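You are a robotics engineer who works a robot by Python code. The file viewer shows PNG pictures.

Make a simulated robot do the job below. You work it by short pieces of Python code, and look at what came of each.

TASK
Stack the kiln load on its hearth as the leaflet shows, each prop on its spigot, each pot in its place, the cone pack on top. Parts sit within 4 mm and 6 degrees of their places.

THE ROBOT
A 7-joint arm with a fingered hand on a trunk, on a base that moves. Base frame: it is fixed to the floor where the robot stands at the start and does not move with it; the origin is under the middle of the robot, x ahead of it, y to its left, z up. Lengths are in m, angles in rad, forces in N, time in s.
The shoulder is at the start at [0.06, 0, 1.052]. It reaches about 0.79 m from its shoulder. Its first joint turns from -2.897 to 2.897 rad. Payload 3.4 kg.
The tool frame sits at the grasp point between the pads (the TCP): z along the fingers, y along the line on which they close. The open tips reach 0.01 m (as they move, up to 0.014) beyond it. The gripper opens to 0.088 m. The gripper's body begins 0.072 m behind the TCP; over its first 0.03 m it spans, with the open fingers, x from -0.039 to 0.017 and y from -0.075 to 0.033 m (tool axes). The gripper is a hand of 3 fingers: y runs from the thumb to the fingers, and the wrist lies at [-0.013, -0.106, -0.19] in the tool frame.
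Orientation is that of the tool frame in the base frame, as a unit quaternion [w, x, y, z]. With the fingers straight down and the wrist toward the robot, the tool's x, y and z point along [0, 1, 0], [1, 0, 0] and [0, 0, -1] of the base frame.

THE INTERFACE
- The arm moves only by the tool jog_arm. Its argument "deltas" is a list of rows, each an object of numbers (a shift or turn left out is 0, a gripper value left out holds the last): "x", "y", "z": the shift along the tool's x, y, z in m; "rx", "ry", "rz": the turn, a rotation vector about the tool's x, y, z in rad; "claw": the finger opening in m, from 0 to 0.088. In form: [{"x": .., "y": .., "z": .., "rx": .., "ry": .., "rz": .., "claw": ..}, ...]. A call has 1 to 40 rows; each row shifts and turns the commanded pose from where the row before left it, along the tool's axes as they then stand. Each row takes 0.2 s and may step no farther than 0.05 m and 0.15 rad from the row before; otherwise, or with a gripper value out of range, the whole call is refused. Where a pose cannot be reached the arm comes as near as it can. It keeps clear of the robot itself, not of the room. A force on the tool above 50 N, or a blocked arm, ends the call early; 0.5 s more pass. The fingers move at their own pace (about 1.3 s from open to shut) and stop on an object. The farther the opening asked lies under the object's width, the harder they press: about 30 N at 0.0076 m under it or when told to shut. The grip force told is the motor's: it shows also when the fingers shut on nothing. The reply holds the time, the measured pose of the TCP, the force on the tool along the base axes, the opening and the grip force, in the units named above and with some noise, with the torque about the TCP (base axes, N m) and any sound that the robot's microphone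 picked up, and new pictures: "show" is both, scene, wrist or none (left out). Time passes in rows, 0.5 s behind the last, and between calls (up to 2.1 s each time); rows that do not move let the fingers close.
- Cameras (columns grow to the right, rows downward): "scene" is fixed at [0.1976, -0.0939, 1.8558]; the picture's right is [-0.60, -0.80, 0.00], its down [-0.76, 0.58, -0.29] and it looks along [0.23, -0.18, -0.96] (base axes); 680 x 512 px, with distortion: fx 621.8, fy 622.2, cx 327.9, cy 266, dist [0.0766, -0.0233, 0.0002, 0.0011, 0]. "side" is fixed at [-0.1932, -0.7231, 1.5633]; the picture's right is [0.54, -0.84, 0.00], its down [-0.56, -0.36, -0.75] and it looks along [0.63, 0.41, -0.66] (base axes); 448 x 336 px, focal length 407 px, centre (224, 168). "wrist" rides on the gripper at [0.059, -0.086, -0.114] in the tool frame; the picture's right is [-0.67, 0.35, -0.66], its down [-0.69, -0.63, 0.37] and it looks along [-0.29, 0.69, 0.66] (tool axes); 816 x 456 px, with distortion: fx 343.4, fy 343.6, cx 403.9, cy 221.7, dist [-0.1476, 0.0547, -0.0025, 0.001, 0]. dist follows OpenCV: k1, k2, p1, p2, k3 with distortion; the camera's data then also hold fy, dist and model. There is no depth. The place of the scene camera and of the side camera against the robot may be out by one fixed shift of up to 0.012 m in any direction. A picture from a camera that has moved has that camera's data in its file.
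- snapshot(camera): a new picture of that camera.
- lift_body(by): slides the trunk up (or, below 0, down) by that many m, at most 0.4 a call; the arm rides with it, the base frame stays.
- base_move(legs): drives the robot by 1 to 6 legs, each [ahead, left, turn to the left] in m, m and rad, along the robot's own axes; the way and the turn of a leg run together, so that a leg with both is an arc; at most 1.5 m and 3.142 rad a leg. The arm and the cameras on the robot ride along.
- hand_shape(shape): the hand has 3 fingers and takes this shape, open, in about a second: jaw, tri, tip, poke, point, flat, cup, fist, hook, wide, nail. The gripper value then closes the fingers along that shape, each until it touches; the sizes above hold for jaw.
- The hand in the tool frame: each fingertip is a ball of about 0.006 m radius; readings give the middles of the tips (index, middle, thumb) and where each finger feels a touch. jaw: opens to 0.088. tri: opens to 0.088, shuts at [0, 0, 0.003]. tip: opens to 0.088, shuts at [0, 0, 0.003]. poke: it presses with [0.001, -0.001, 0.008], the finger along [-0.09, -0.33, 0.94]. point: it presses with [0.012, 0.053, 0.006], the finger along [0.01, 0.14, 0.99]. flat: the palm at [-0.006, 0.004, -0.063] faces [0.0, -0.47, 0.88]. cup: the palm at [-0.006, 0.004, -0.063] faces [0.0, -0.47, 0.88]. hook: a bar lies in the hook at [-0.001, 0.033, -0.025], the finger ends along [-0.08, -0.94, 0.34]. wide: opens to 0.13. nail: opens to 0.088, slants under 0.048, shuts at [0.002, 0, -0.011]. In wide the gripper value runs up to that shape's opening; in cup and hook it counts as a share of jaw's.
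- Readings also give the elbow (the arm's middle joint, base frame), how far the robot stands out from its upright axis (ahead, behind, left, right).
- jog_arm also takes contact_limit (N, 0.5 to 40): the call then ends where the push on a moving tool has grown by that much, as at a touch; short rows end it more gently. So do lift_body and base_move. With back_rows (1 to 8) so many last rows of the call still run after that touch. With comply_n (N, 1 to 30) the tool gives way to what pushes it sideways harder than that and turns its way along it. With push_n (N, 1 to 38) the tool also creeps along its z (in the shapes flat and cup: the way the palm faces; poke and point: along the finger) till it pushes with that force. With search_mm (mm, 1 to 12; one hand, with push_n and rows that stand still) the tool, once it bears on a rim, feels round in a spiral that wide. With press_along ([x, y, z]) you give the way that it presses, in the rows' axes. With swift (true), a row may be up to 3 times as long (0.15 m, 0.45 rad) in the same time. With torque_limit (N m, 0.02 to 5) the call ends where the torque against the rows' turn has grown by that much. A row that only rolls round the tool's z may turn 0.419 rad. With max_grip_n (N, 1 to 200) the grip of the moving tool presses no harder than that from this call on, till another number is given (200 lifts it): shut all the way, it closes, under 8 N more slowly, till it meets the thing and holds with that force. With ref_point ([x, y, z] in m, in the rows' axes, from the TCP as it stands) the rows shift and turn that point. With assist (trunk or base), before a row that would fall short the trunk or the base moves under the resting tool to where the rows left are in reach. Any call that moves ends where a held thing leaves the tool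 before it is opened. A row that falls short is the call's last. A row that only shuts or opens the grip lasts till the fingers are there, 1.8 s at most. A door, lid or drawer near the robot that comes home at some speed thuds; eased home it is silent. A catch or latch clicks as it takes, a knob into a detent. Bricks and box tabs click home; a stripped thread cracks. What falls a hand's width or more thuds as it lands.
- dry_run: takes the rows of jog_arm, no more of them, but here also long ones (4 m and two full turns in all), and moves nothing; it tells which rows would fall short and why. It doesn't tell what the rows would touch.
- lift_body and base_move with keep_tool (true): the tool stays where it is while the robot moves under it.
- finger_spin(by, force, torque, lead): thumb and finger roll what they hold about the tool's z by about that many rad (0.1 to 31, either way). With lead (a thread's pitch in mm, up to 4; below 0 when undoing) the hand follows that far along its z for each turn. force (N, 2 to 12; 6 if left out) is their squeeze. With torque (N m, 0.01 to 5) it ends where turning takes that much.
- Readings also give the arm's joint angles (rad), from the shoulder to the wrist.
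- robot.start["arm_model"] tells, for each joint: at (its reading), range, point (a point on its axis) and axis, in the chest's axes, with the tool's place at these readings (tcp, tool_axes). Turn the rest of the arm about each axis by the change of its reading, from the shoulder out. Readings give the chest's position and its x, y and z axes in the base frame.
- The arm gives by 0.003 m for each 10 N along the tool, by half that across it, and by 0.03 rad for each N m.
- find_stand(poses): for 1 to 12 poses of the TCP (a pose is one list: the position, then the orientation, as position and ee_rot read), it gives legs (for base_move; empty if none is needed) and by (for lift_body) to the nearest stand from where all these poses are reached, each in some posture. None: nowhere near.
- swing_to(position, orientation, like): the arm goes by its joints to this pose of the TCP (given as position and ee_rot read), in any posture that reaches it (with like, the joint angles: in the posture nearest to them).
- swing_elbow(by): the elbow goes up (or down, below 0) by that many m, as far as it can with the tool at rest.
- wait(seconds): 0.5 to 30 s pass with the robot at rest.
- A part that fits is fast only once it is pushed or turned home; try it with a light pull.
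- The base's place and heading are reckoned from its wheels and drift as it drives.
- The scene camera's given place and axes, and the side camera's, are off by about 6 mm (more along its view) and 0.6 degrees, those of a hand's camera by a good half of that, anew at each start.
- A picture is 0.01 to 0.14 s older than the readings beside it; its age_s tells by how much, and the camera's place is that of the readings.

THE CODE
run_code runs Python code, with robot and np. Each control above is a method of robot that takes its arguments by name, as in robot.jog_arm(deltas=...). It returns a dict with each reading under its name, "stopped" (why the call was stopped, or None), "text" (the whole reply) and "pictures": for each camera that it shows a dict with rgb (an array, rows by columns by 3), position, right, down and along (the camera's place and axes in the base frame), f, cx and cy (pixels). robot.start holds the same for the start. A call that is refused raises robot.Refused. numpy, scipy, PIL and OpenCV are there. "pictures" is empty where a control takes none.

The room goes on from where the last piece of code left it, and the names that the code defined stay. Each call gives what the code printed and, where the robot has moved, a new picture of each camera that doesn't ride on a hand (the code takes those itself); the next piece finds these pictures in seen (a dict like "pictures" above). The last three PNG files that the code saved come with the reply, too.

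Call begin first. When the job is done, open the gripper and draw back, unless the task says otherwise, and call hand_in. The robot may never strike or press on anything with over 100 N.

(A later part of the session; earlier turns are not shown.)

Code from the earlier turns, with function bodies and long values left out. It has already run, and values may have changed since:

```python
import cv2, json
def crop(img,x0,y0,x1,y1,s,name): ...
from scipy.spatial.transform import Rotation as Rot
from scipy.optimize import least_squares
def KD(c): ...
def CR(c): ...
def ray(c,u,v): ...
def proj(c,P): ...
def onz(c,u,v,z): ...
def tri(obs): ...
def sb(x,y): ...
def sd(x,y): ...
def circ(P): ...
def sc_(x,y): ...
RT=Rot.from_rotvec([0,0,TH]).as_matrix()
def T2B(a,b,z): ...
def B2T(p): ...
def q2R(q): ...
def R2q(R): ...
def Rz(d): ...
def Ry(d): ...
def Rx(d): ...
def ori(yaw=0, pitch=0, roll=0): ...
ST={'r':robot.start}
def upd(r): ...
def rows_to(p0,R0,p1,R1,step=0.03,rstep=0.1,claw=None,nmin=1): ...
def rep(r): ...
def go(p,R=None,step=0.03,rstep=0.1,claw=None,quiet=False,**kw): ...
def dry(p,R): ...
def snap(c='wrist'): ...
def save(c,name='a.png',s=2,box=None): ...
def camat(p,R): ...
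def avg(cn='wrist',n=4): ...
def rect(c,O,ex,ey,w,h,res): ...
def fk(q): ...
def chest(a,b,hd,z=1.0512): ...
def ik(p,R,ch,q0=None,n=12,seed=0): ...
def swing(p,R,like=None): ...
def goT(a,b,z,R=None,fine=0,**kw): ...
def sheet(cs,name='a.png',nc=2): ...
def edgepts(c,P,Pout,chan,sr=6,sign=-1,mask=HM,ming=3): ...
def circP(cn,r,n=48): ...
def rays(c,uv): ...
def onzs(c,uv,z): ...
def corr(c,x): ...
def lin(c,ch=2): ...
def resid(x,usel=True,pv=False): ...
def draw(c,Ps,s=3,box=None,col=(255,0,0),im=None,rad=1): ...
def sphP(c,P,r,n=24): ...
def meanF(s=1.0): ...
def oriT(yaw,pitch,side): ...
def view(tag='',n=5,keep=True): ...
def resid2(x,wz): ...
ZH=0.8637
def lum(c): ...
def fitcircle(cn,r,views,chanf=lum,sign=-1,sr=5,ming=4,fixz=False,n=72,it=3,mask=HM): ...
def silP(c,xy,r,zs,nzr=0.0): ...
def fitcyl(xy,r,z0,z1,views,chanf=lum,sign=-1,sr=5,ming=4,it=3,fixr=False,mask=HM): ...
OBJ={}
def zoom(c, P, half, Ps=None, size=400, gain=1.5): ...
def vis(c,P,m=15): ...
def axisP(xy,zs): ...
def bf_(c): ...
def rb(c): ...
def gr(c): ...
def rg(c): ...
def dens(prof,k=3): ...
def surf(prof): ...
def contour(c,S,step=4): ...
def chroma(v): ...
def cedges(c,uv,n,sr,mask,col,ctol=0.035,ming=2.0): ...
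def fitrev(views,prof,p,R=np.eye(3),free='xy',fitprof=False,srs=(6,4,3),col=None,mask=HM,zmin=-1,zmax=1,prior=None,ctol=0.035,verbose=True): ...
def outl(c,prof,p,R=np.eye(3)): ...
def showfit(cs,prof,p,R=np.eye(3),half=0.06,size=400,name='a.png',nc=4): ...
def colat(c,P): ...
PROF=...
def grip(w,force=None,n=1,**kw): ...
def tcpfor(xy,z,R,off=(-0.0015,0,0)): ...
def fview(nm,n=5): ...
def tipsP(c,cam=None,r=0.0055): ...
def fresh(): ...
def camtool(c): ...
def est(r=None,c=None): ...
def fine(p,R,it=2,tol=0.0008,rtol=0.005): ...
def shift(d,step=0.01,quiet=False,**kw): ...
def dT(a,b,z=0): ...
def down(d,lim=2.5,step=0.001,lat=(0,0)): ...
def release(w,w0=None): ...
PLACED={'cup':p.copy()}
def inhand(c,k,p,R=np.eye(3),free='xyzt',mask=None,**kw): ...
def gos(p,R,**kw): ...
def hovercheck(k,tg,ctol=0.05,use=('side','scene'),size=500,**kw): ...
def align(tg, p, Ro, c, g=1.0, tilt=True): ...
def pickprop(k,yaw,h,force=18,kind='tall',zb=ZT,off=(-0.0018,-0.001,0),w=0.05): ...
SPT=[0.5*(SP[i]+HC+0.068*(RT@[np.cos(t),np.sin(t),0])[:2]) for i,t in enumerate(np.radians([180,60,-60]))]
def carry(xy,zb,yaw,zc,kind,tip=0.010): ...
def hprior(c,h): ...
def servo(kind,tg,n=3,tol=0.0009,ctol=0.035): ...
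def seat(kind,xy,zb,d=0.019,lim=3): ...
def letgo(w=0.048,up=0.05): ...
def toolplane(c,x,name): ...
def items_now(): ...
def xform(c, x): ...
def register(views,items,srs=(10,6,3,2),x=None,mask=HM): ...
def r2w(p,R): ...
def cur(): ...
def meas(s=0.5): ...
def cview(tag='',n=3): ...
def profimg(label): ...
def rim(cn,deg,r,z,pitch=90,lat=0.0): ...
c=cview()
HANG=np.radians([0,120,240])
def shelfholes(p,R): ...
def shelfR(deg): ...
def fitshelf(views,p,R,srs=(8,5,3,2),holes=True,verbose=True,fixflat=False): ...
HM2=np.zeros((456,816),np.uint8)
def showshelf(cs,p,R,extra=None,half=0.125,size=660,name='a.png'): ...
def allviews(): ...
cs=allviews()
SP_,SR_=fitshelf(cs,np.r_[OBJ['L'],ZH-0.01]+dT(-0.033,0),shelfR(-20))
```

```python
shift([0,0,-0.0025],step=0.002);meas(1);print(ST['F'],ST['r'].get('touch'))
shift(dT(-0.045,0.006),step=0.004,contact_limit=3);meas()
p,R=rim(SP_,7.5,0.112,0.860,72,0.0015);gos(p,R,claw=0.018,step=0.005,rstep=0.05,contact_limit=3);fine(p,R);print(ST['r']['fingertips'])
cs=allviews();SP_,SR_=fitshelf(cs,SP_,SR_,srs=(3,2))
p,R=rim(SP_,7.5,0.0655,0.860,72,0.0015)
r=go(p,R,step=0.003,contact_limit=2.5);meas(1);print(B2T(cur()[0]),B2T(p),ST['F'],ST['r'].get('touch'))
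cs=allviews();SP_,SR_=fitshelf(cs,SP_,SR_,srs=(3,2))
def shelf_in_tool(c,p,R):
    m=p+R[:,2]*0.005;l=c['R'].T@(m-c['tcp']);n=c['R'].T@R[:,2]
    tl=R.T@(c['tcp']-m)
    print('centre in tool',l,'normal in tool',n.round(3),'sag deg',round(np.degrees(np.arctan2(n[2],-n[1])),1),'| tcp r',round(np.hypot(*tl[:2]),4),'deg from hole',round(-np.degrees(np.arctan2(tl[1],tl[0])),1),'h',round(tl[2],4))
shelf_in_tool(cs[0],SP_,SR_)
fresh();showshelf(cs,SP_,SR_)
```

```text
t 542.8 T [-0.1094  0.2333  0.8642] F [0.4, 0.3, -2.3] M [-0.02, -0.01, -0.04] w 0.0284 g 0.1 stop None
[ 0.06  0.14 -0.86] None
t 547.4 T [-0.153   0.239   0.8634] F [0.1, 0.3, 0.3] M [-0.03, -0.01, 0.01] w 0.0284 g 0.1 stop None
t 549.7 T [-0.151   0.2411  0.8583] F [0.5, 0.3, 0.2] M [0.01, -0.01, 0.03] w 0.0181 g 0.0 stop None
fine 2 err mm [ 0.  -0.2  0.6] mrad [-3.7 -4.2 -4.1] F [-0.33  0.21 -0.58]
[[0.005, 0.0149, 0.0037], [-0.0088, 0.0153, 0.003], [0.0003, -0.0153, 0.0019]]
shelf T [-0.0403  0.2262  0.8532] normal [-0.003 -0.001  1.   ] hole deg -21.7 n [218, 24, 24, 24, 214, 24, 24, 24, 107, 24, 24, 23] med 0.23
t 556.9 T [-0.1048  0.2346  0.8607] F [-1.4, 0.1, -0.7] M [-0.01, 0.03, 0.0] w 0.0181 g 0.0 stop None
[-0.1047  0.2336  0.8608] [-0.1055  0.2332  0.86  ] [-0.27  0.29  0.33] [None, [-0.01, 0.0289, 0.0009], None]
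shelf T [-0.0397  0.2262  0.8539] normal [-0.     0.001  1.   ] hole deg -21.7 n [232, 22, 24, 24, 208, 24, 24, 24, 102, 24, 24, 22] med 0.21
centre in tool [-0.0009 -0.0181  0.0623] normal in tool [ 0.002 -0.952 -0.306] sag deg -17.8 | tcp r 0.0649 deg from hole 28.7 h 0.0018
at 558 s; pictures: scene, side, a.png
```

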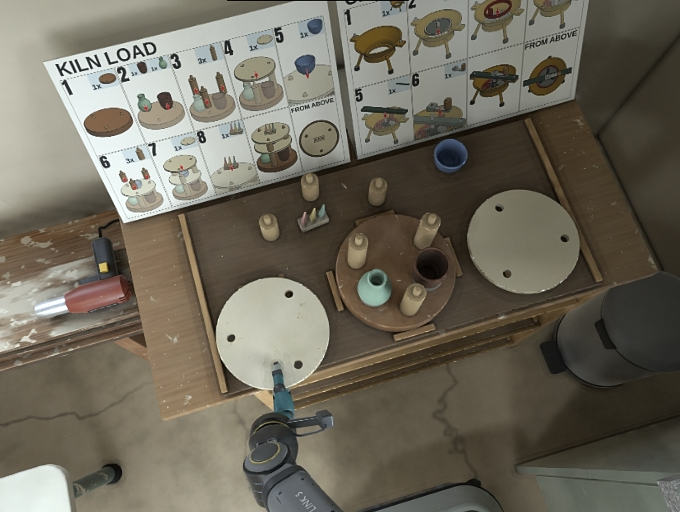

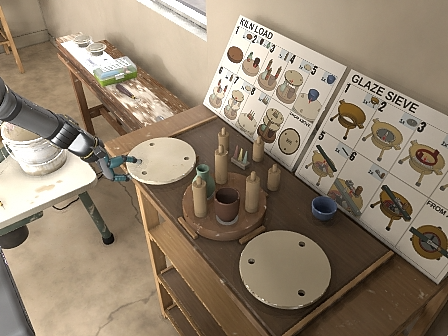

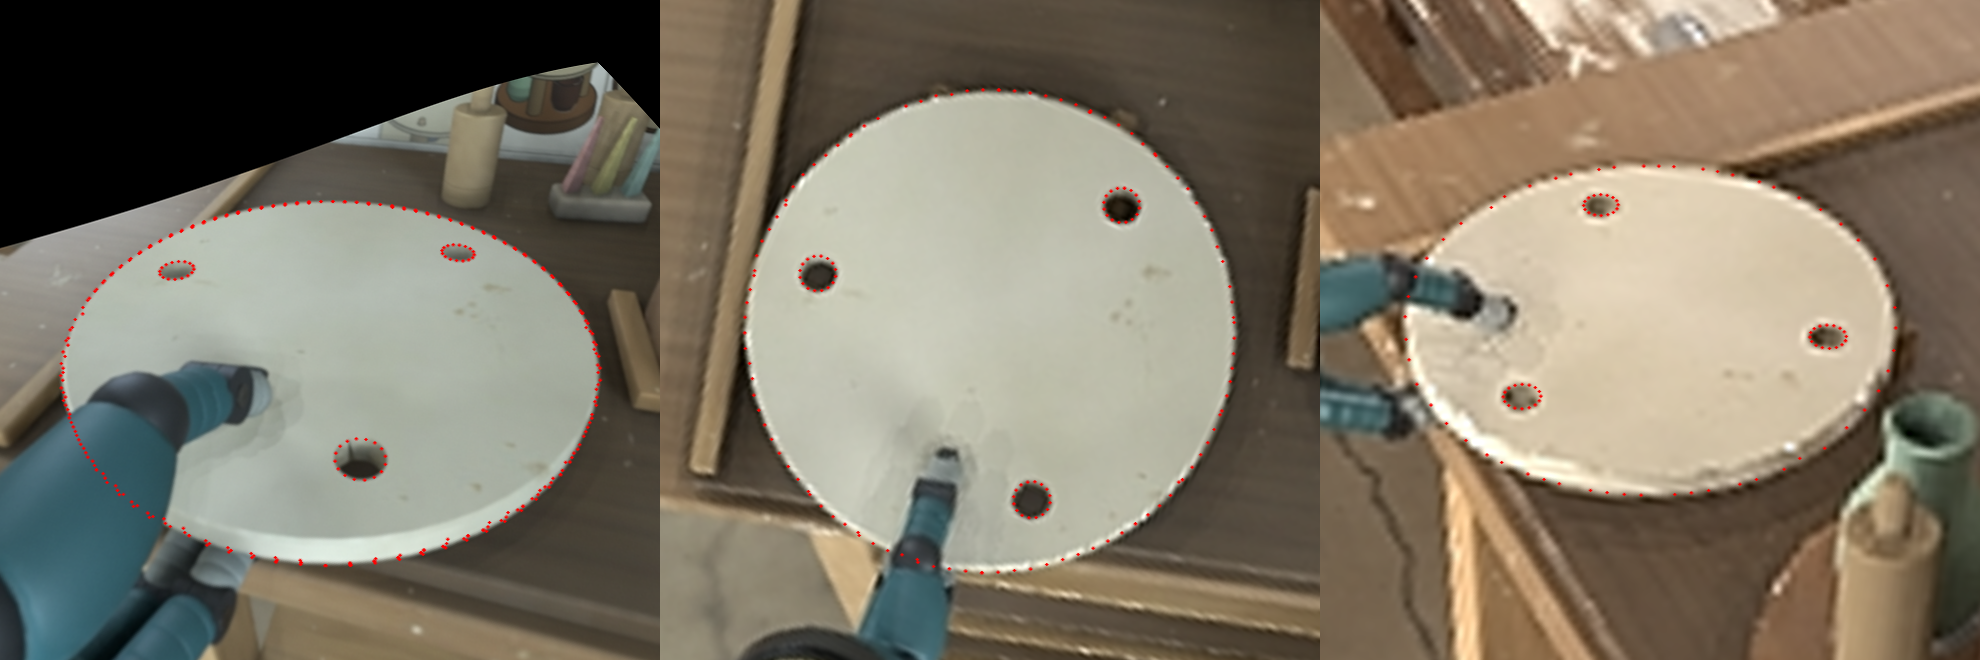

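```python
grip(0.0,8);grip(0.0,8);meas()
def tilt_up(dz,dp,**kw):
    p,R=cur();R1=R@Rx(dp)   # tool y points down: +rx turns z toward -y (up)
    r=go(p+[0,0,dz],R1,step=0.002,rstep=0.03,**kw);meas(1.5);p,R=cur()
    print('pitch',round(90+np.degrees(np.arcsin(R[2,2])),1),'F',ST['F'],'M(tool)',R.T@ST['M'],ST['r']['fingertips'],ST['r'].get('touch'));return r
def check(srs=(8,5,3,2),show=True,pred=None):
    global SP_,SR_
    cs=allviews()
    if pred is not None: SP_,SR_=pred(cs[0])
    SP_,SR_=fitshelf(cs,SP_,SR_,srs=srs);shelf_in_tool(cs[0],SP_,SR_)
    ST['sl']=(cs[0]['R'].T@(SP_-cs[0]['tcp']),cs[0]['R'].T@SR_)
    if show: fresh();showshelf(cs,SP_,SR_)
    return cs
print((cur()[1]@Rx(10))[:,2],cur()[1][:,2])
tilt_up(0.011,14);cs=check()
```

```text
t 559.9 T [-0.1048  0.2356  0.8602] F [0.3, -0.4, -0.2] M [-0.01, 0.01, -0.05] w 0.0115 g 8.1 stop None
tips [[0.0045, 0.011, 0.0025], [-0.0091, 0.0119, 0.003], [-0.0003, -0.0076, 0.0011]] [('touch', [[0.0042, 0.0081, 0.0017], [-0.0096, 0.0066, 0.0022], [0.0005, -0.0031, 0.003]])]
t 560.2 T [-0.1048  0.2355  0.8603] F [0.3, 0.0, 0.0] M [-0.03, -0.01, 0.03] w 0.0115 g 7.9 stop None
tips [[0.0045, 0.011, 0.0025], [-0.0091, 0.0119, 0.003], [-0.0003, -0.0076, 0.0011]] [('touch', [[0.0047, 0.0084, 0.0021], [-0.0086, 0.0076, 0.0015], [0.0004, -0.0031, 0.0035]])]
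[ 0.8715 -0.4715 -0.1345] [ 0.8375 -0.4537 -0.3045]
t 563.0 T [-0.1054  0.2358  0.8695] F [-0.2, 0.1, -3.3] M [0.02, -0.01, 0.0] w 0.0106 g 7.8 stop None
pitch 86.0 F [ 0.15 -0.22 -3.25] M(tool) [-0.0475 -0.0058 -0.0601] [[0.0045, 0.011, 0.0025], [-0.0099, 0.0126, 0.0034], [0.0, -0.007, 0.0026]] [[0.0049, 0.0066, 0.0028], [-0.0107, 0.0066, 0.0029], [0.0006, -0.0035, 0.0024]]
shelf T [-0.0401  0.2265  0.8594] normal [ 0.067 -0.002  0.998] hole deg -21.4 n [195, 24, 24, 24, 206, 24, 24, 24, 102, 24, 24, 21] med 0.23
centre in tool [-0.0011  0.0018  0.0658] normal in tool [-0.007 -1.    -0.003] sag deg -0.2 | tcp r 0.0658 deg from hole 28.0 h 0.002
at 565 s; pictures: scene, side, a.png
```

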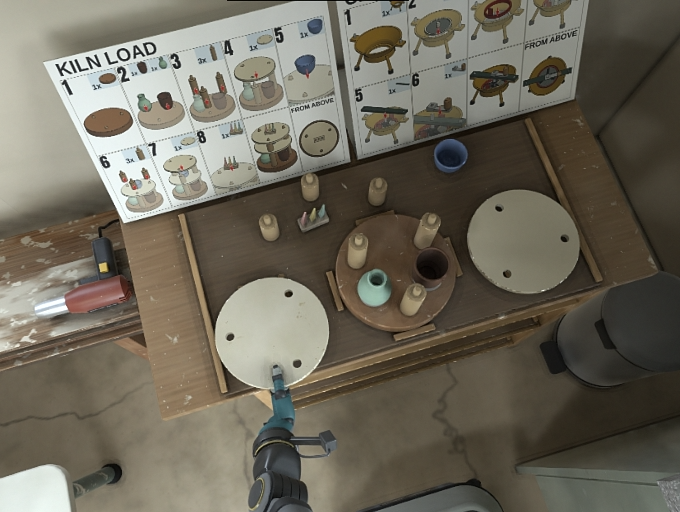

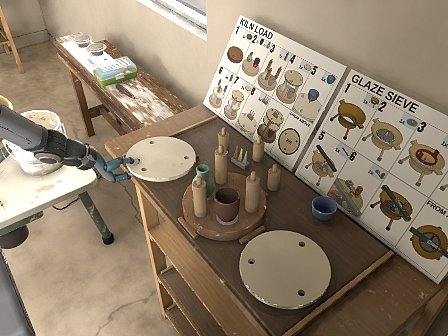

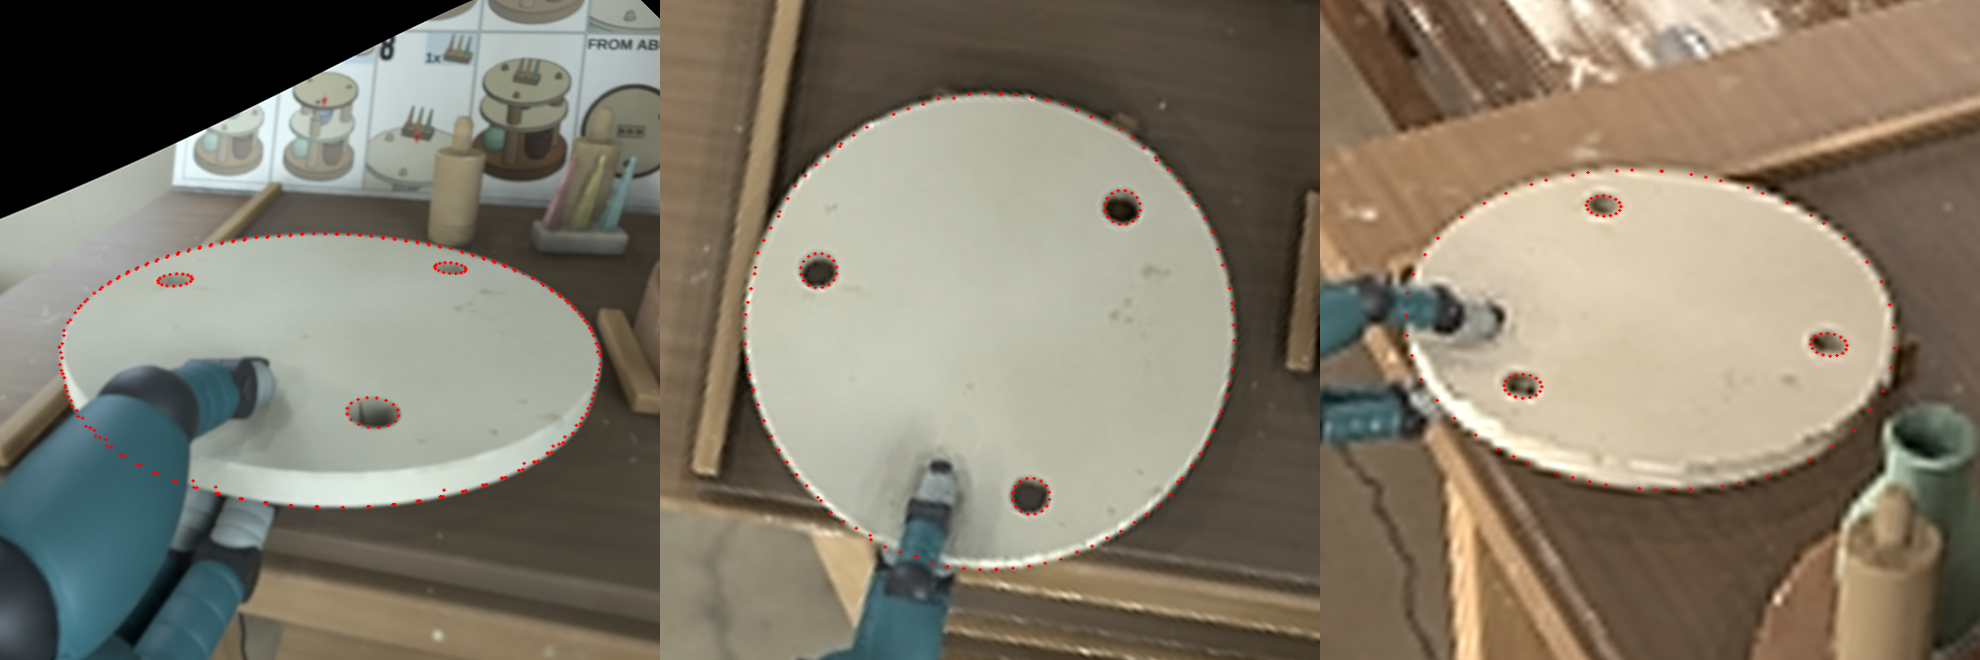

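```python
grip(0.0,200);grip(0.0,200);meas()
for i in range(3):
    tilt_up(0.004,5);cs=check(show=(i==2))
    print('  far rim z',(SP_+0.092*np.cross(SR_[:,2],np.cross(RT[:,0],SR_[:,2])))[2])
```

```text
t 565.9 T [-0.1053  0.2358  0.8694] F [0.4, -0.2, -3.0] M [0.01, 0.07, -0.04] w 0.0082 g 29.3 stop None
tips [[0.0053, 0.0095, 0.0026], [-0.0112, 0.0117, 0.0017], [-0.0014, -0.0059, 0.0009]] [('touch', [[0.0051, 0.0081, 0.0039], [-0.0114, 0.008, 0.0009], [-0.0012, -0.0018, 0.001]])]
t 566.2 T [-0.1054  0.2361  0.8694] F [1.2, -0.2, -3.5] M [0.05, 0.04, -0.01] w 0.0082 g 30.0 stop None
tips [[0.0053, 0.0095, 0.0026], [-0.0086, 0.011, 0.0022], [0.0002, -0.0059, 0.0005]] [('touch', [[0.005, 0.0075, 0.0027], [-0.0093, 0.0079, 0.001], [-0.0002, -0.0025, 0.0001]])]
t 568.0 T [-0.1059  0.2371  0.8742] F [0.4, -0.9, -4.5] M [0.08, 0.13, 0.02] w 0.0079 g 30.0 stop None
pitch 90.9 F [ 0.39 -0.22 -3.79] M(tool) [-0.1077 -0.0199  0.0106] [[0.0053, 0.0095, 0.0026], [-0.0086, 0.011, 0.0022], [0.0002, -0.0059, 0.0005]] [[0.0047, 0.0077, 0.0032], [-0.0091, 0.0066, 0.0028], [-0.0004, -0.0032, 0.0007]]
shelf T [-0.0404  0.2264  0.8623] normal [ 0.095 -0.018  0.995] hole deg -21.6 n [184, 24, 24, 206, 24, 23, 24, 102, 24, 24, 22] med 0.21
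centre in tool [-0.0009  0.0092  0.0654] normal in tool [ 0.006 -0.994  0.111] sag deg 6.4 | tcp r 0.066 deg from hole 28.4 h 0.002
  far rim z 0.8536708464863697
t 571.1 T [-0.1052  0.236   0.8762] F [0.0, -0.4, -5.2] M [0.12, 0.24, 0.03] w 0.0081 g 30.2 stop None
pitch 95.7 F [-0.18 -0.16 -4.65] M(tool) [-0.2866  0.0398  0.0017] [[0.0038, 0.0098, 0.0022], [-0.0075, 0.0099, 0.0013], [0.0007, -0.0068, 0.0017]] [[0.0054, 0.0071, 0.0027], [-0.007, 0.0082, 0.0056], [0.0006, -0.0024, 0.0005]]
shelf T [-0.0401  0.2261  0.8651] normal [ 0.113 -0.033  0.993] hole deg -21.7 n [180, 24, 206, 24, 24, 24, 102, 24, 24, 24] med 0.19
centre in tool [-0.0001  0.0154  0.0643] normal in tool [ 0.019 -0.977  0.214] sag deg 12.4 | tcp r 0.0661 deg from hole 29.0 h 0.0013
  far rim z 0.8546903958886265
t 574.2 T [-0.1049  0.2347  0.8814] F [-0.3, 0.3, -5.8] M [0.15, 0.27, -0.03] w 0.0081 g 30.0 stop None
pitch 100.6 F [-0.03  0.13 -5.17] M(tool) [-0.3935 -0.0029 -0.0072] [[0.0038, 0.0098, 0.0022], [-0.0086, 0.0113, 0.002], [0.0007, -0.0068, 0.0017]] [[0.0051, 0.0073, 0.0028], [-0.0052, 0.0077, 0.0057], [0.0013, -0.0042, 0.0006]]
shelf T [-0.0395  0.224   0.8719] normal [ 0.062 -0.026  0.998] hole deg -21.3 n [163, 24, 209, 24, 24, 24, 105, 24, 24, 24] med 0.35
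centre in tool [-0.0004  0.0176  0.0637] normal in tool [ 0.022 -0.969  0.247] sag deg 14.3 | tcp r 0.0661 deg from hole 28.7 h 0.0013
  far rim z 0.8661890417052193
at 576 s; pictures: scene, side, a.png
```

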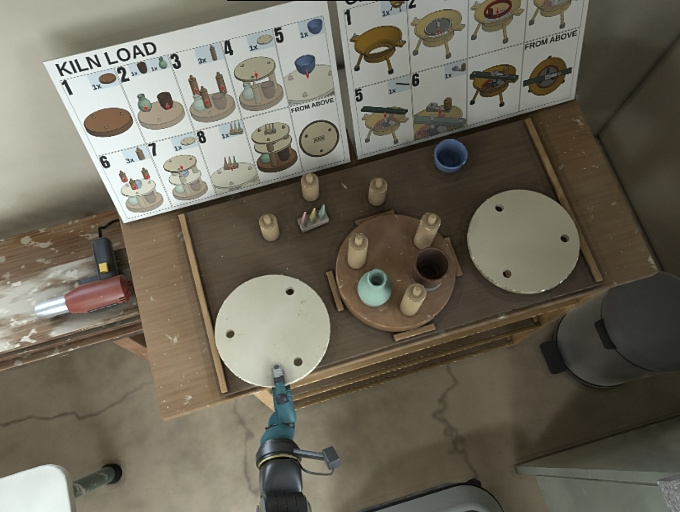

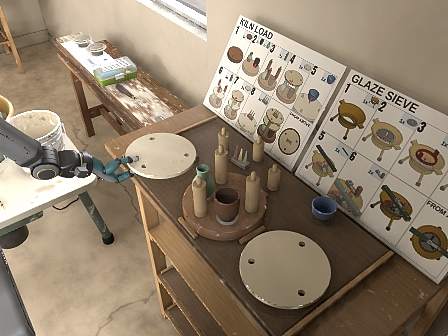

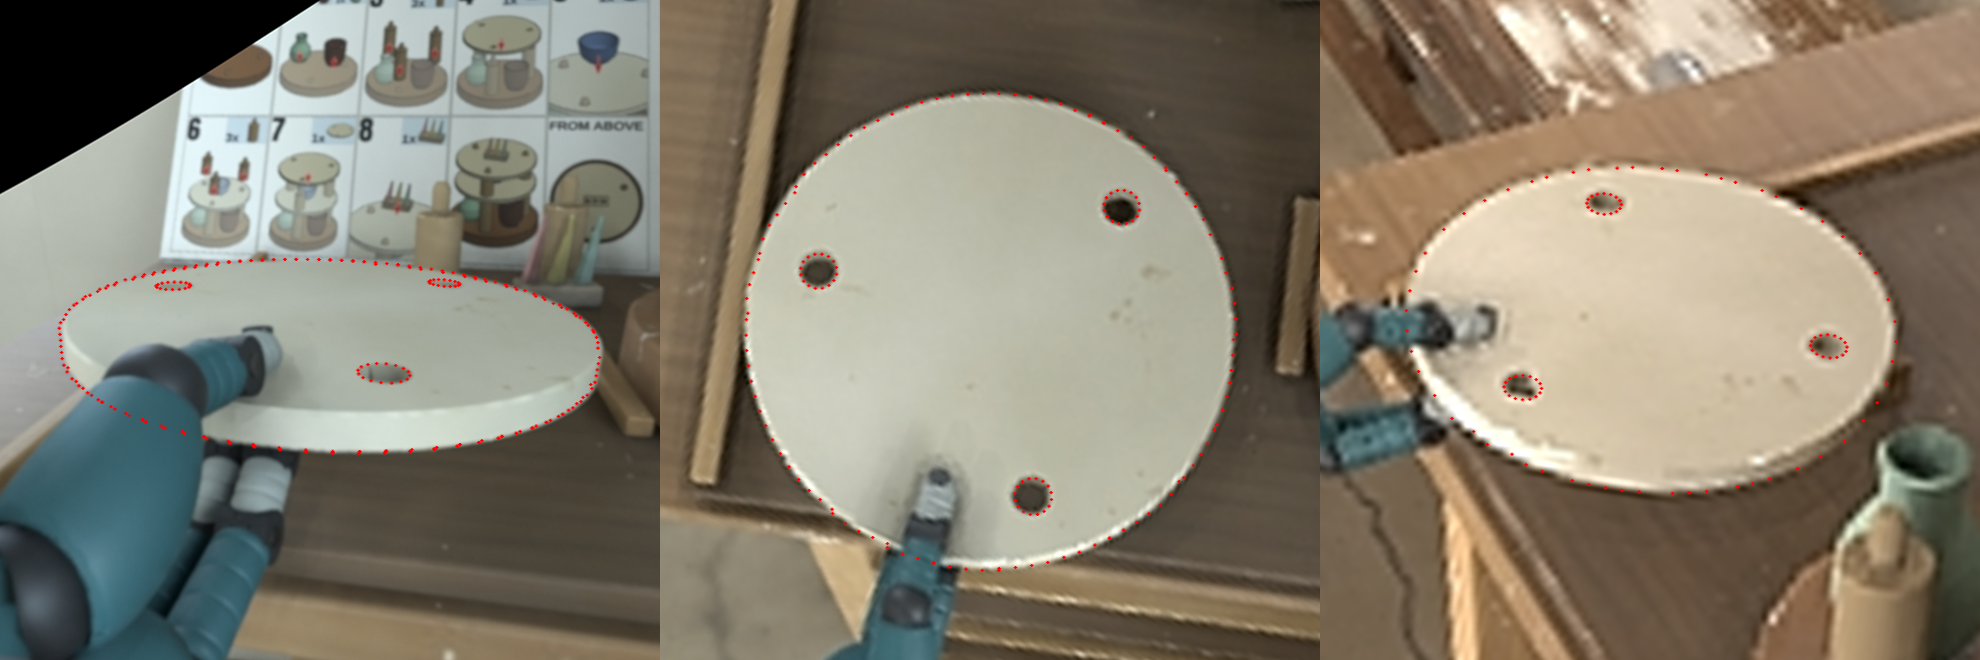

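```python
def pred(c): return c['tcp']+c['R']@ST['sl'][0],c['R']@ST['sl'][1]
def move_shelf(pt,Rt,step=0.004,rstep=0.025,gain=1.0,**kw):
    # move the hand so that the held shelf (last fit) comes to pt,Rt
    p,R=cur();R1=Rt@ST['sl'][1].T;p1=pt-R1@ST['sl'][0]
    if gain!=1: 
        rv=Rot.from_matrix(R1@R.T).as_rotvec();R1=Rot.from_rotvec(rv*gain).as_matrix()@R;p1=p+(p1-p)*gain
    return gos(p1,R1,step=step,rstep=rstep,**kw)
move_shelf(np.r_[SP_[:2],0.878],shelfR(-21.3),step=0.002)
cs=check(pred=pred,show=False)
meas(10);cs=check(pred=pred,show=False)
meas(20);print(ST['F'],ST['r']['fingertips'],ST['r']['touch'],ST['r']['grasp_force']);cs=check(pred=pred)
```

```text
t 577.1 T [-0.1054  0.2358  0.8832] F [0.4, -0.2, -4.8] M [0.19, 0.26, 0.0] w 0.0082 g 29.7 stop None
shelf T [-0.0396  0.2244  0.8774] normal [ 0.01  -0.001  1.   ] hole deg -21.3 n [168, 24, 211, 24, 24, 24, 106, 24, 24, 24] med 0.33
centre in tool [-0.0003  0.0178  0.0636] normal in tool [ 0.02  -0.968  0.252] sag deg 14.6 | tcp r 0.066 deg from hole 28.7 h 0.0013
shelf T [-0.0394  0.2252  0.876 ] normal [0.027 0.011 1.   ] hole deg -22.1 n [169, 24, 210, 24, 24, 24, 106, 24, 23, 24] med 0.3
centre in tool [-0.0012  0.0192  0.0634] normal in tool [ 0.006 -0.964  0.267] sag deg 15.5 | tcp r 0.0662 deg from hole 28.7 h 0.0016
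[ 0.   -0.01 -5.07] [[0.0044, 0.0094, 0.0026], [-0.0081, 0.0104, 0.002], [0.0003, -0.006, 0.0021]] [[0.0038, 0.0084, 0.0026], [-0.0065, 0.0087, 0.0062], [-0.0003, -0.0031, 0.0014]] 29.8
shelf T [-0.0394  0.2262  0.8757] normal [0.032 0.02  0.999] hole deg -22.5 n [163, 24, 211, 24, 24, 24, 100, 23, 24, 22] med 0.35
centre in tool [-0.0023  0.0195  0.0632] normal in tool [-0.003 -0.963  0.27 ] sag deg 15.7 | tcp r 0.0661 deg from hole 28.2 h 0.0017
at 609 s; pictures: scene, side, a.png
```

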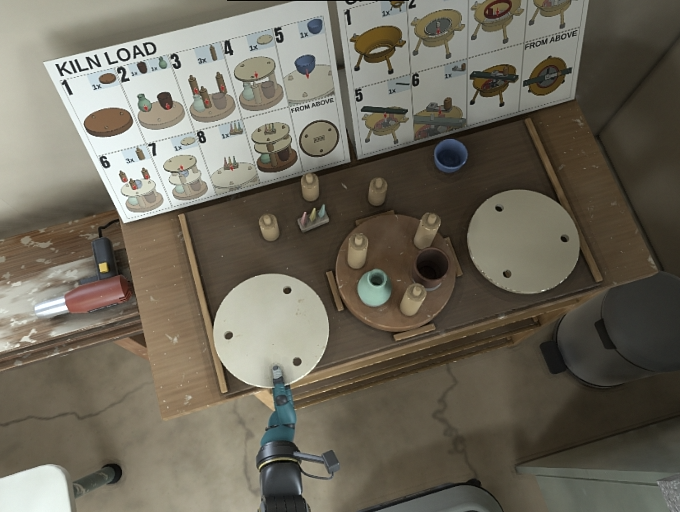

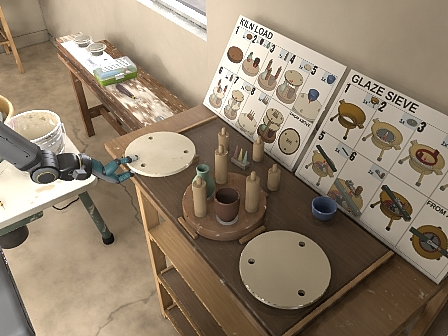

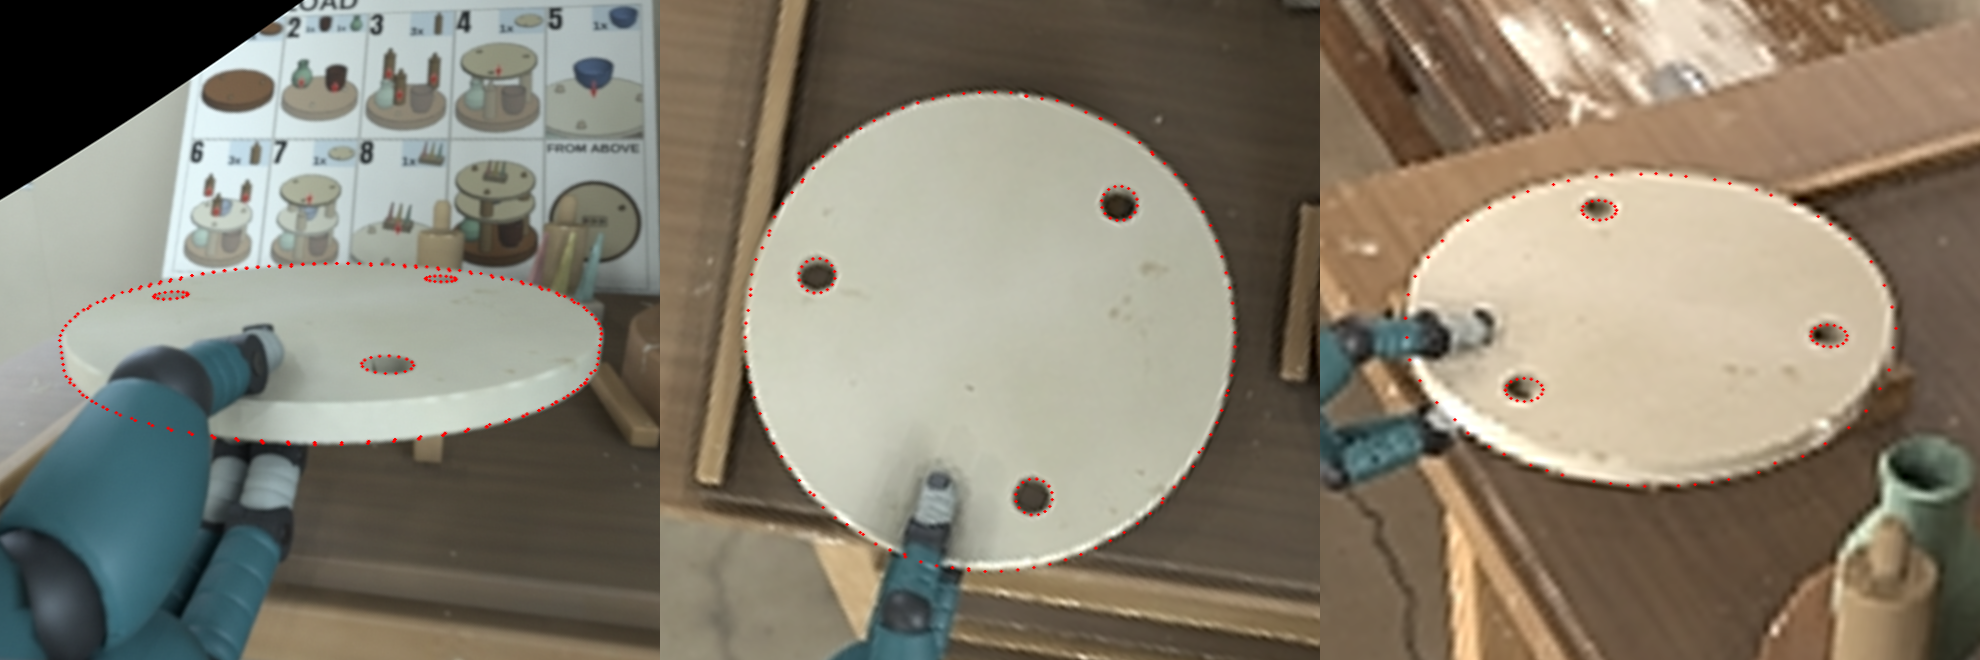

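```python
def proptops(cs,kind,zb,xys,zmin):
    out=[]
    for xy in xys:
        p,_,_=fitrev(cs,PROF[kind],np.r_[xy,zb],free='xy',col=None,srs=(2,2),zmin=zmin,verbose=False);out.append(p[:2]);print('  prop',B2T(p),[len(o[1]) for o in ST['obs']])
    out=np.array(out);cn=out.mean(0);d=(out-cn)@RT[:2,:2]
    ang=np.degrees(np.arctan2(d[:,1],-d[:,0]));an=np.mean((ang+60)%120-60);print('centre',B2T([*cn,0]),'angle',round(an,2),'radii',np.linalg.norm(d,axis=1))
    return cn,an,out
cn1,an1,PT1=proptops(cs[1:],'tall',ZH,SPT,0.04)
move_shelf(np.r_[SP_[:2],1.03],shelfR(-22.5),step=0.008)
cs=check(pred=pred,show=False)
move_shelf(np.r_[cn1,1.03],shelfR(an1),step=0.008);print(ST['r']['joint angles'])
cs=check(pred=pred)
```

```text
prop [-0.0649  0.0016  0.8637] [23, 28]
  prop [0.0367 0.0601 0.8637] [24, 27]
  prop [ 0.0367 -0.0576  0.8637] [25, 28]
centre [0.0028 0.0014 0.    ] angle 0.12 radii [0.0678 0.0678 0.068 ]
t 613.8 T [-0.1055  0.2346  1.0374] F [0.3, -0.1, -4.7] M [0.12, 0.31, -0.01] w 0.0078 g 30.0 stop None
shelf T [-0.0394  0.2266  1.0324] normal [-0.005 -0.004  1.   ] hole deg -22.9 n [152, 24, 249, 24, 24, 24, 108, 24, 24, 23] med 0.25
centre in tool [-0.0022  0.0203  0.0637] normal in tool [-0.    -0.961  0.278] sag deg 16.1 | tcp r 0.0669 deg from hole 29.1 h 0.0018
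t 620.4 T [-0.0559  0.0366  1.0348] F [0.1, -0.9, -4.9] M [0.24, 0.23, 0.06] w 0.0078 g 30.4 stop None
[-0.923, 0.468, -0.665, 1.993, -1.696, 0.613, -0.733]
shelf T [0.002  0.0019 1.0294] normal [-0.001 -0.007  1.   ] hole deg -0.8 n [158, 23, 235, 24, 24, 24, 52] med 0.37
centre in tool [-0.0029  0.0199  0.0627] normal in tool [ 0.003 -0.96   0.279] sag deg 16.2 | tcp r 0.0658 deg from hole 29.1 h 0.0017
at 621 s; pictures: scene, side, a.png
```

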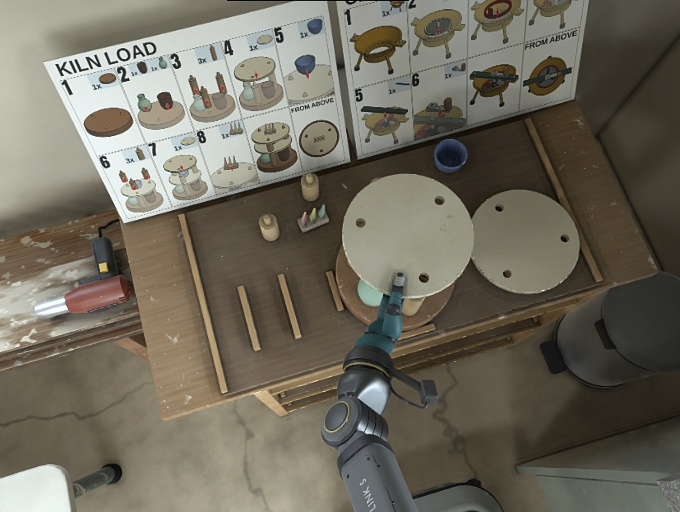

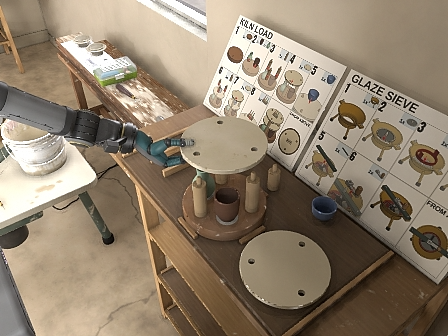

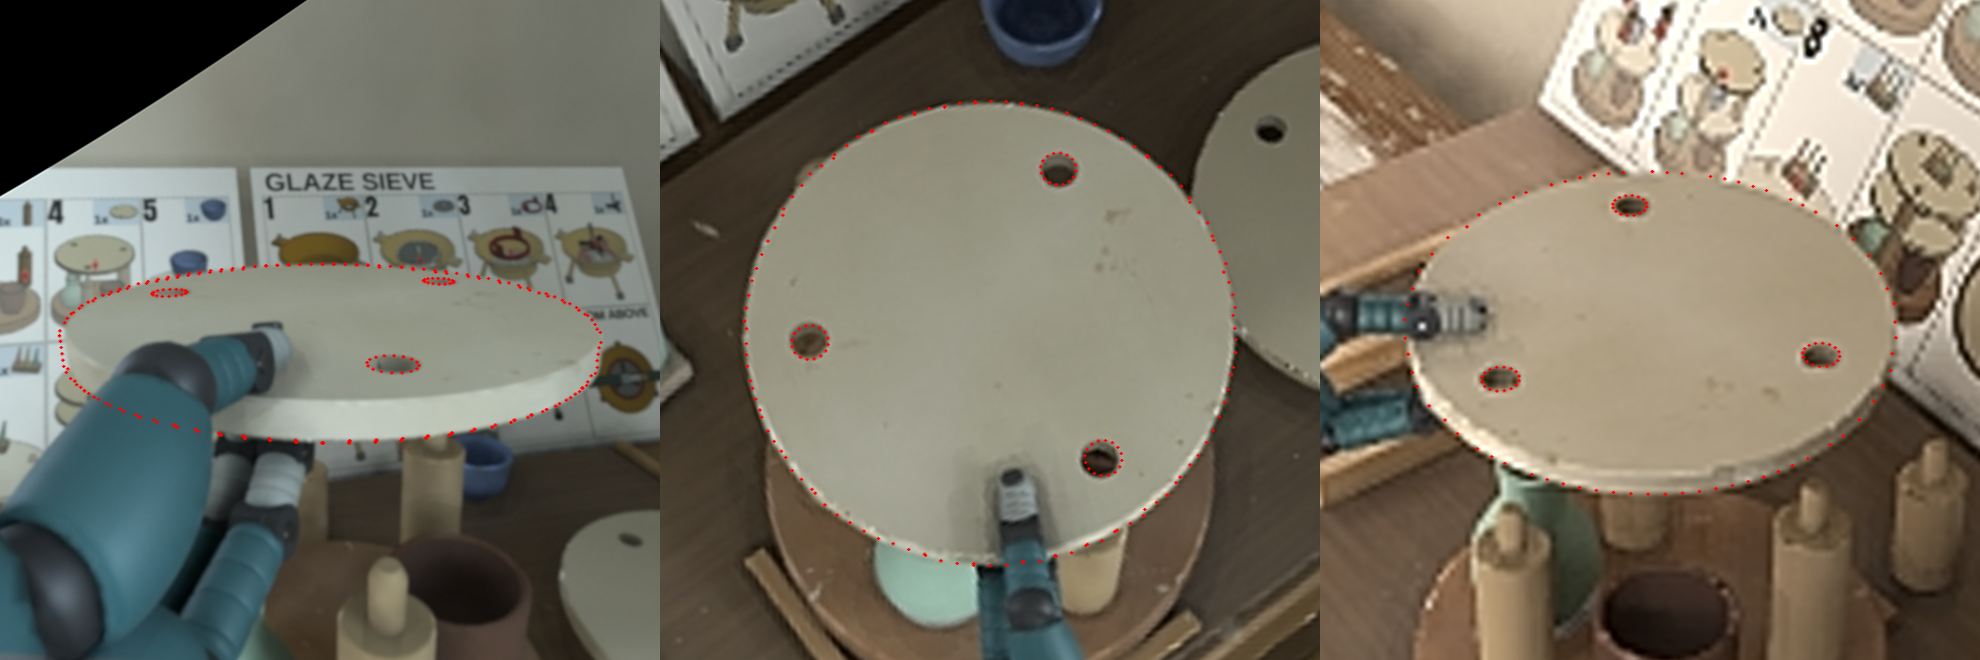

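```python
import inspect
Z1=ZH+0.091
def fingerballs():
    t=np.array(ST['r']['fingertips'])
    return [('i tip',t[0],.0065),('m tip',t[1],.0065),('i dip',t[0]+[.001,.0115,-.008],.0075),('m dip',t[1]+[-.001,.012,-.008],.0075),('i pip',np.array([.008,.026,-.027]),.008),('m pip',np.array([-.0115,.032,-.026]),.008)]
def clear(pt,Rt,objs):
    R1=Rt@ST['sl'][1].T;p1=pt-R1@ST['sl'][0]
    for n,b,r_ in fingerballs():
        P=p1+R1@b;o=[]
        for k,p in objs:
            pr=dens(PROF[k]);rr=np.linalg.norm(P[:2]-p[:2]);o.append(round((np.hypot(pr[:,1]-rr,pr[:,0]+p[2]-P[2]).min()-r_)*1000,1))
        print(n,B2T(P),o)
clear(np.r_[cn1,Z1],shelfR(an1),[('tall',np.r_[PT1[0],ZH]),('vase',PLACED['vase'])])
move_shelf(np.r_[cn1,0.995],shelfR(an1),step=0.004,contact_limit=3)
cs=check(pred=pred,srs=(5,3,2),show=False)
move_shelf(np.r_[cn1,0.982],shelfR(an1),step=0.002,contact_limit=3)
cs=check(pred=pred,srs=(5,3,2))
def holeerr(PT):
    H=shelfholes(SP_,SR_)-0.01*SR_[:,2]
    for h in H:
        k=np.argmin(np.linalg.norm(PT-h[:2],axis=1));print('  hole',k,(RT[:2,:2].T@(h[:2]-PT[k])*1000).round(1),'z',round(h[2],4))
holeerr(PT1);print(ST['F'],ST['r']['touch'])
save(cs[0],'b.png',2)
```

```text
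i tip [-0.0529  0.0248  0.9518] [np.float64(4.6), np.float64(17.1)]
m tip [-0.0463  0.0379  0.9516] [np.float64(19.3), np.float64(5.8)]
i dip [-0.0573  0.0263  0.9385] [np.float64(3.3), np.float64(17.5)]
m dip [-0.0494  0.041   0.9378] [np.float64(19.8), np.float64(4.0)]
i pip [-0.0747  0.0365  0.9289] [np.float64(13.2), np.float64(27.7)]
m pip [-0.0622  0.0517  0.9233] [np.float64(27.1), np.float64(13.1)]
t 623.7 T [-0.0547  0.0336  1.0015] F [0.3, 0.1, -5.4] M [0.24, 0.2, 0.02] w 0.0078 g 30.3 stop None
shelf T [ 0.0028 -0.0001  0.9962] normal [-0.004  0.001  1.   ] hole deg 0.3 n [139, 24, 227, 24, 24, 24, 53, 11] med 0.3
centre in tool [-0.0029  0.0204  0.0635] normal in tool [ 0.009 -0.96   0.281] sag deg 16.3 | tcp r 0.0667 deg from hole 29.1 h 0.0018
t 626.9 T [-0.0555  0.0366  0.9887] F [-0.5, -0.2, -4.1] M [0.25, 0.16, 0.03] w 0.007 g 30.4 stop None
shelf T [-0.0018 -0.003   0.9844] normal [-0.018 -0.116  0.993] hole deg 7.3 n [119, 222, 24, 24, 24, 85, 17, 14, 10] med 0.5
centre in tool [0.0051 0.017  0.0632] normal in tool [ 0.113 -0.941  0.318] sag deg 18.6 | tcp r 0.0654 deg from hole 28.8 h -0.0047
  hole 0 [-4.3  4. ] z 0.9843
  hole 2 [-12.2  -7.8] z 0.9776
  hole 1 [ 2.6 -9.4] z 0.9914
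[ 0.01  0.15 -4.91] [[0.006, 0.0104, 0.0039], [-0.009, 0.0092, 0.0062], [0.0019, -0.0023, 0.0]]
at 628 s; pictures: scene, side, a.png, b.png
```

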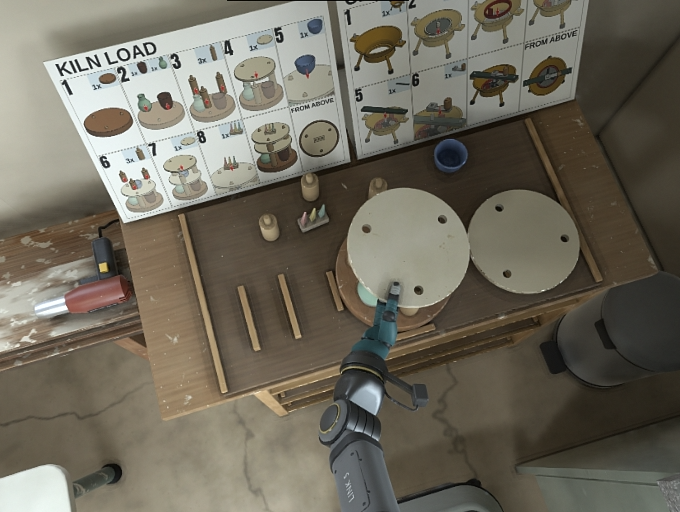

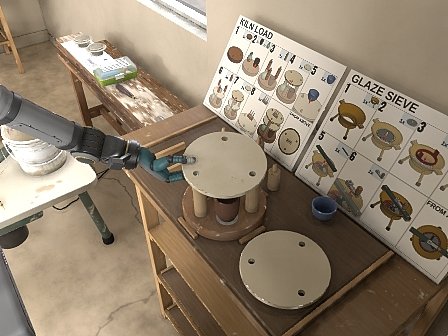

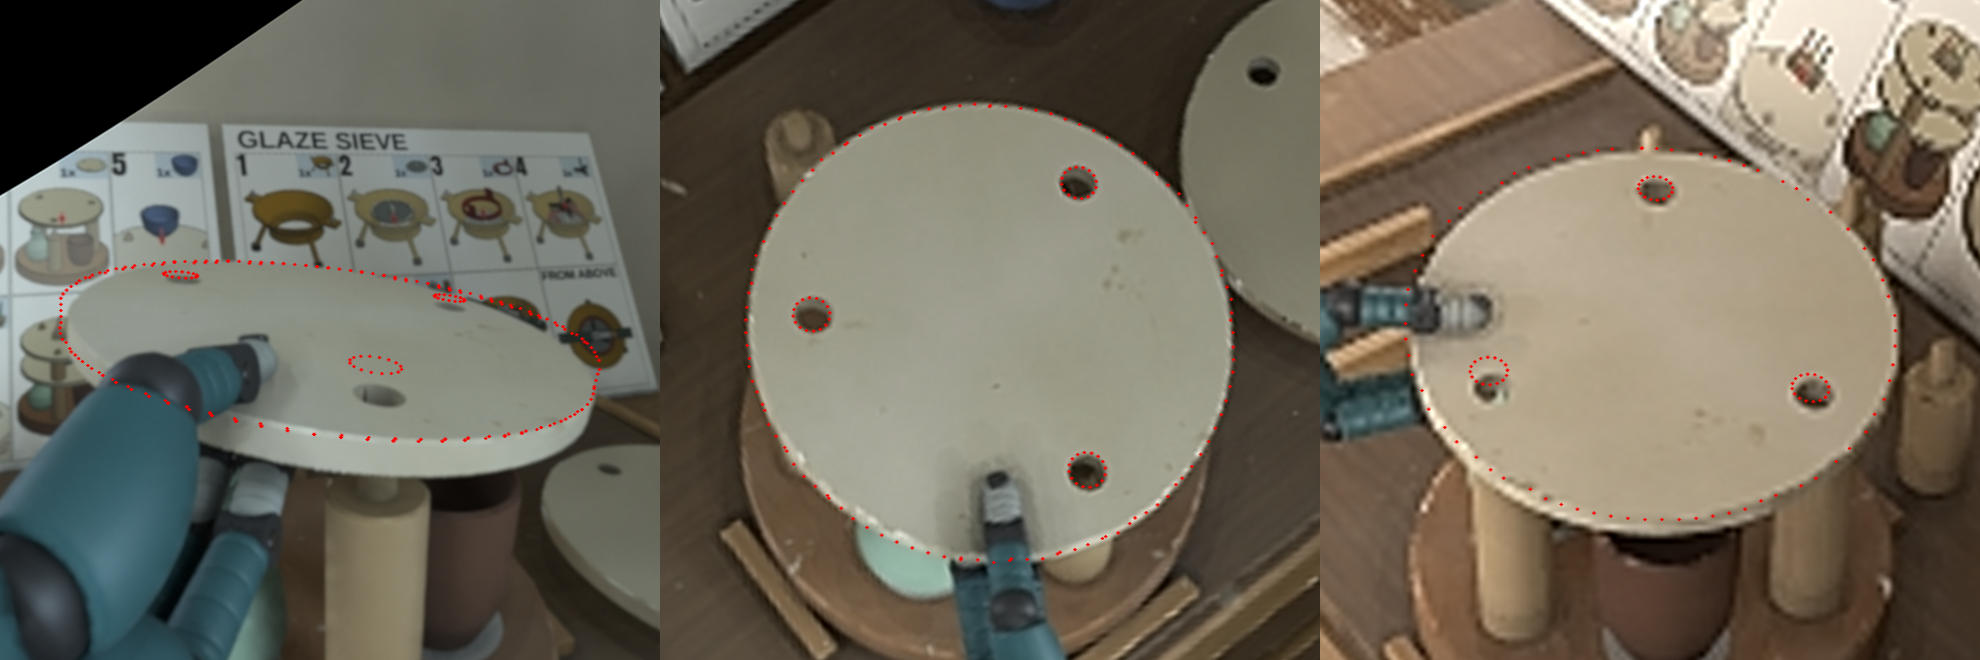

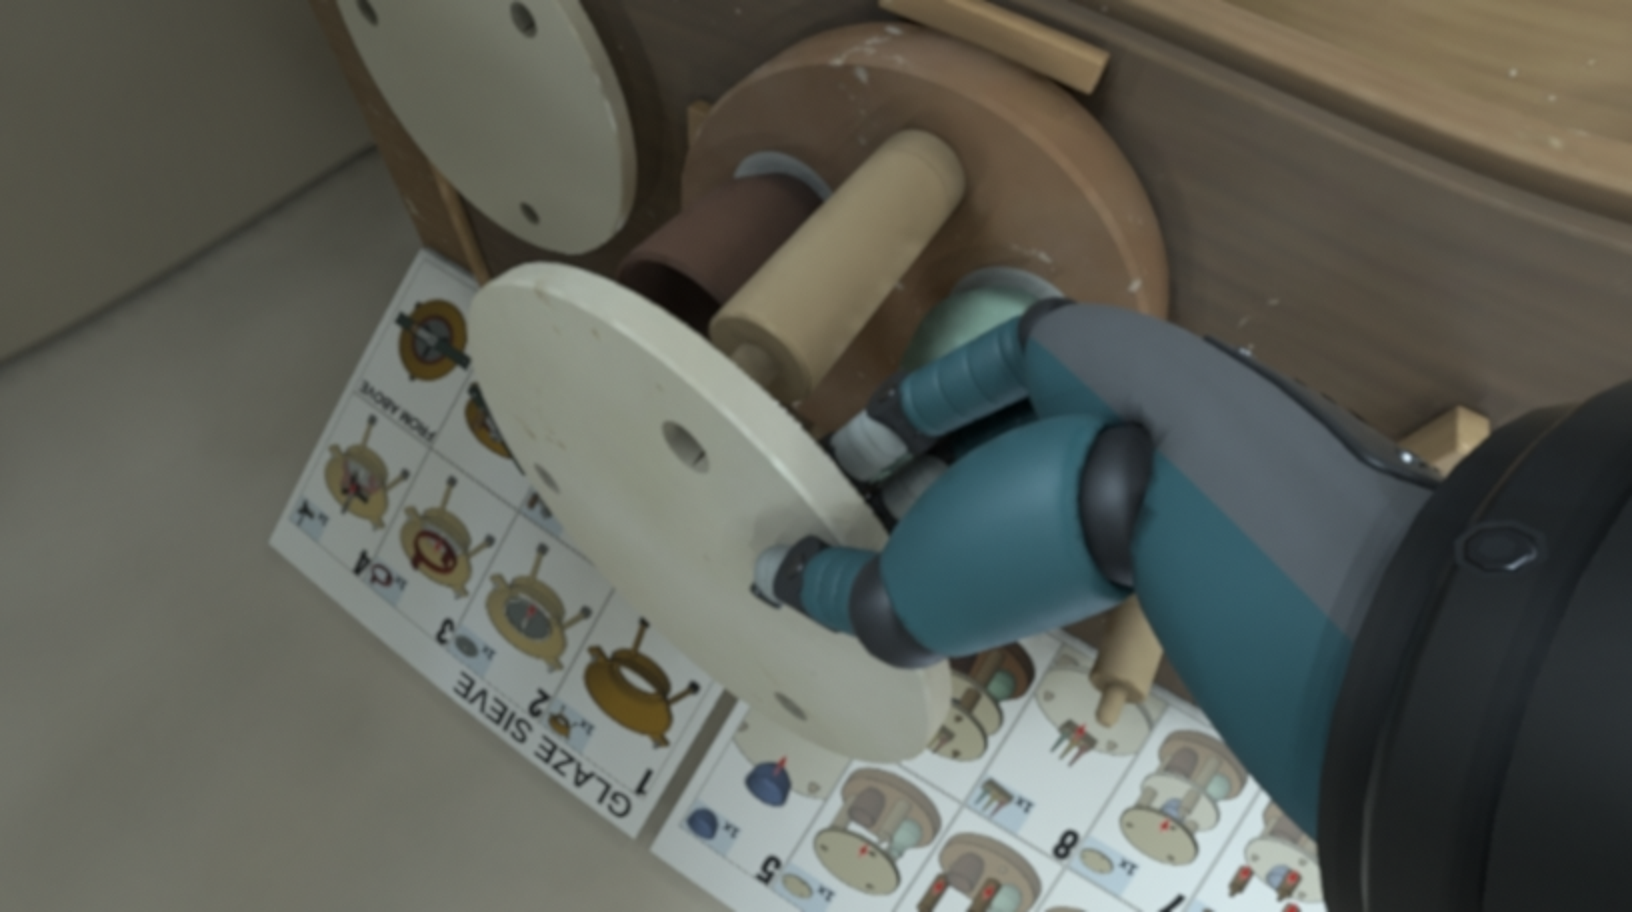

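```python
print(ST['r']['fingertips'])
shift([0,0,0.025],step=0.004);meas(2);print(ST['F'],ST['M'],ST['r']['fingertips'],ST['r']['touch'],ST['r']['grasp_force'])
ST['sl']=(ST['sl'][0]+[0,0.004,0],ST['sl'][1])
cs=check(pred=pred,srs=(12,12,8,5,3,2))
cn_,an_,PT_=proptops(cs[2:],'tall',ZH,[PT1[0],PT1[2]],0.0)
```

```text
[[0.0069, 0.0133, 0.0034], [-0.0109, 0.0102, 0.0032], [0.0019, -0.0056, 0.0003]]
t 629.7 T [-0.0554  0.0373  1.0135] F [-0.6, 0.2, -4.8] M [0.32, 0.17, 0.03] w 0.0083 g 30.2 stop None
[-0.08 -0.07 -5.07] [ 0.33  0.22 -0.03] [[0.0064, 0.0108, 0.0033], [-0.009, 0.0115, 0.0028], [0.0006, -0.0061, 0.002]] [[0.0062, 0.0088, 0.0039], [-0.0088, 0.0095, 0.0077], [0.0005, -0.0023, 0.0013]] 29.7
shelf T [-0.0007 -0.0023  1.0062] normal [0.021 0.012 1.   ] hole deg 5.9 n [146, 24, 230, 24, 24, 24, 51] med 0.28
centre in tool [0.0031 0.0209 0.0629] normal in tool [-0.015 -0.958  0.286] sag deg 16.6 | tcp r 0.0663 deg from hole 28.7 h 0.0021
  prop [-0.0645  0.0035  0.8637] [48]
  prop [ 0.0368 -0.0572  0.8637] [47]
centre [-0.0139 -0.0268  0.    ] angle 0.94 radii [0.0591 0.0591]
at 632 s; pictures: scene, side, a.png
```

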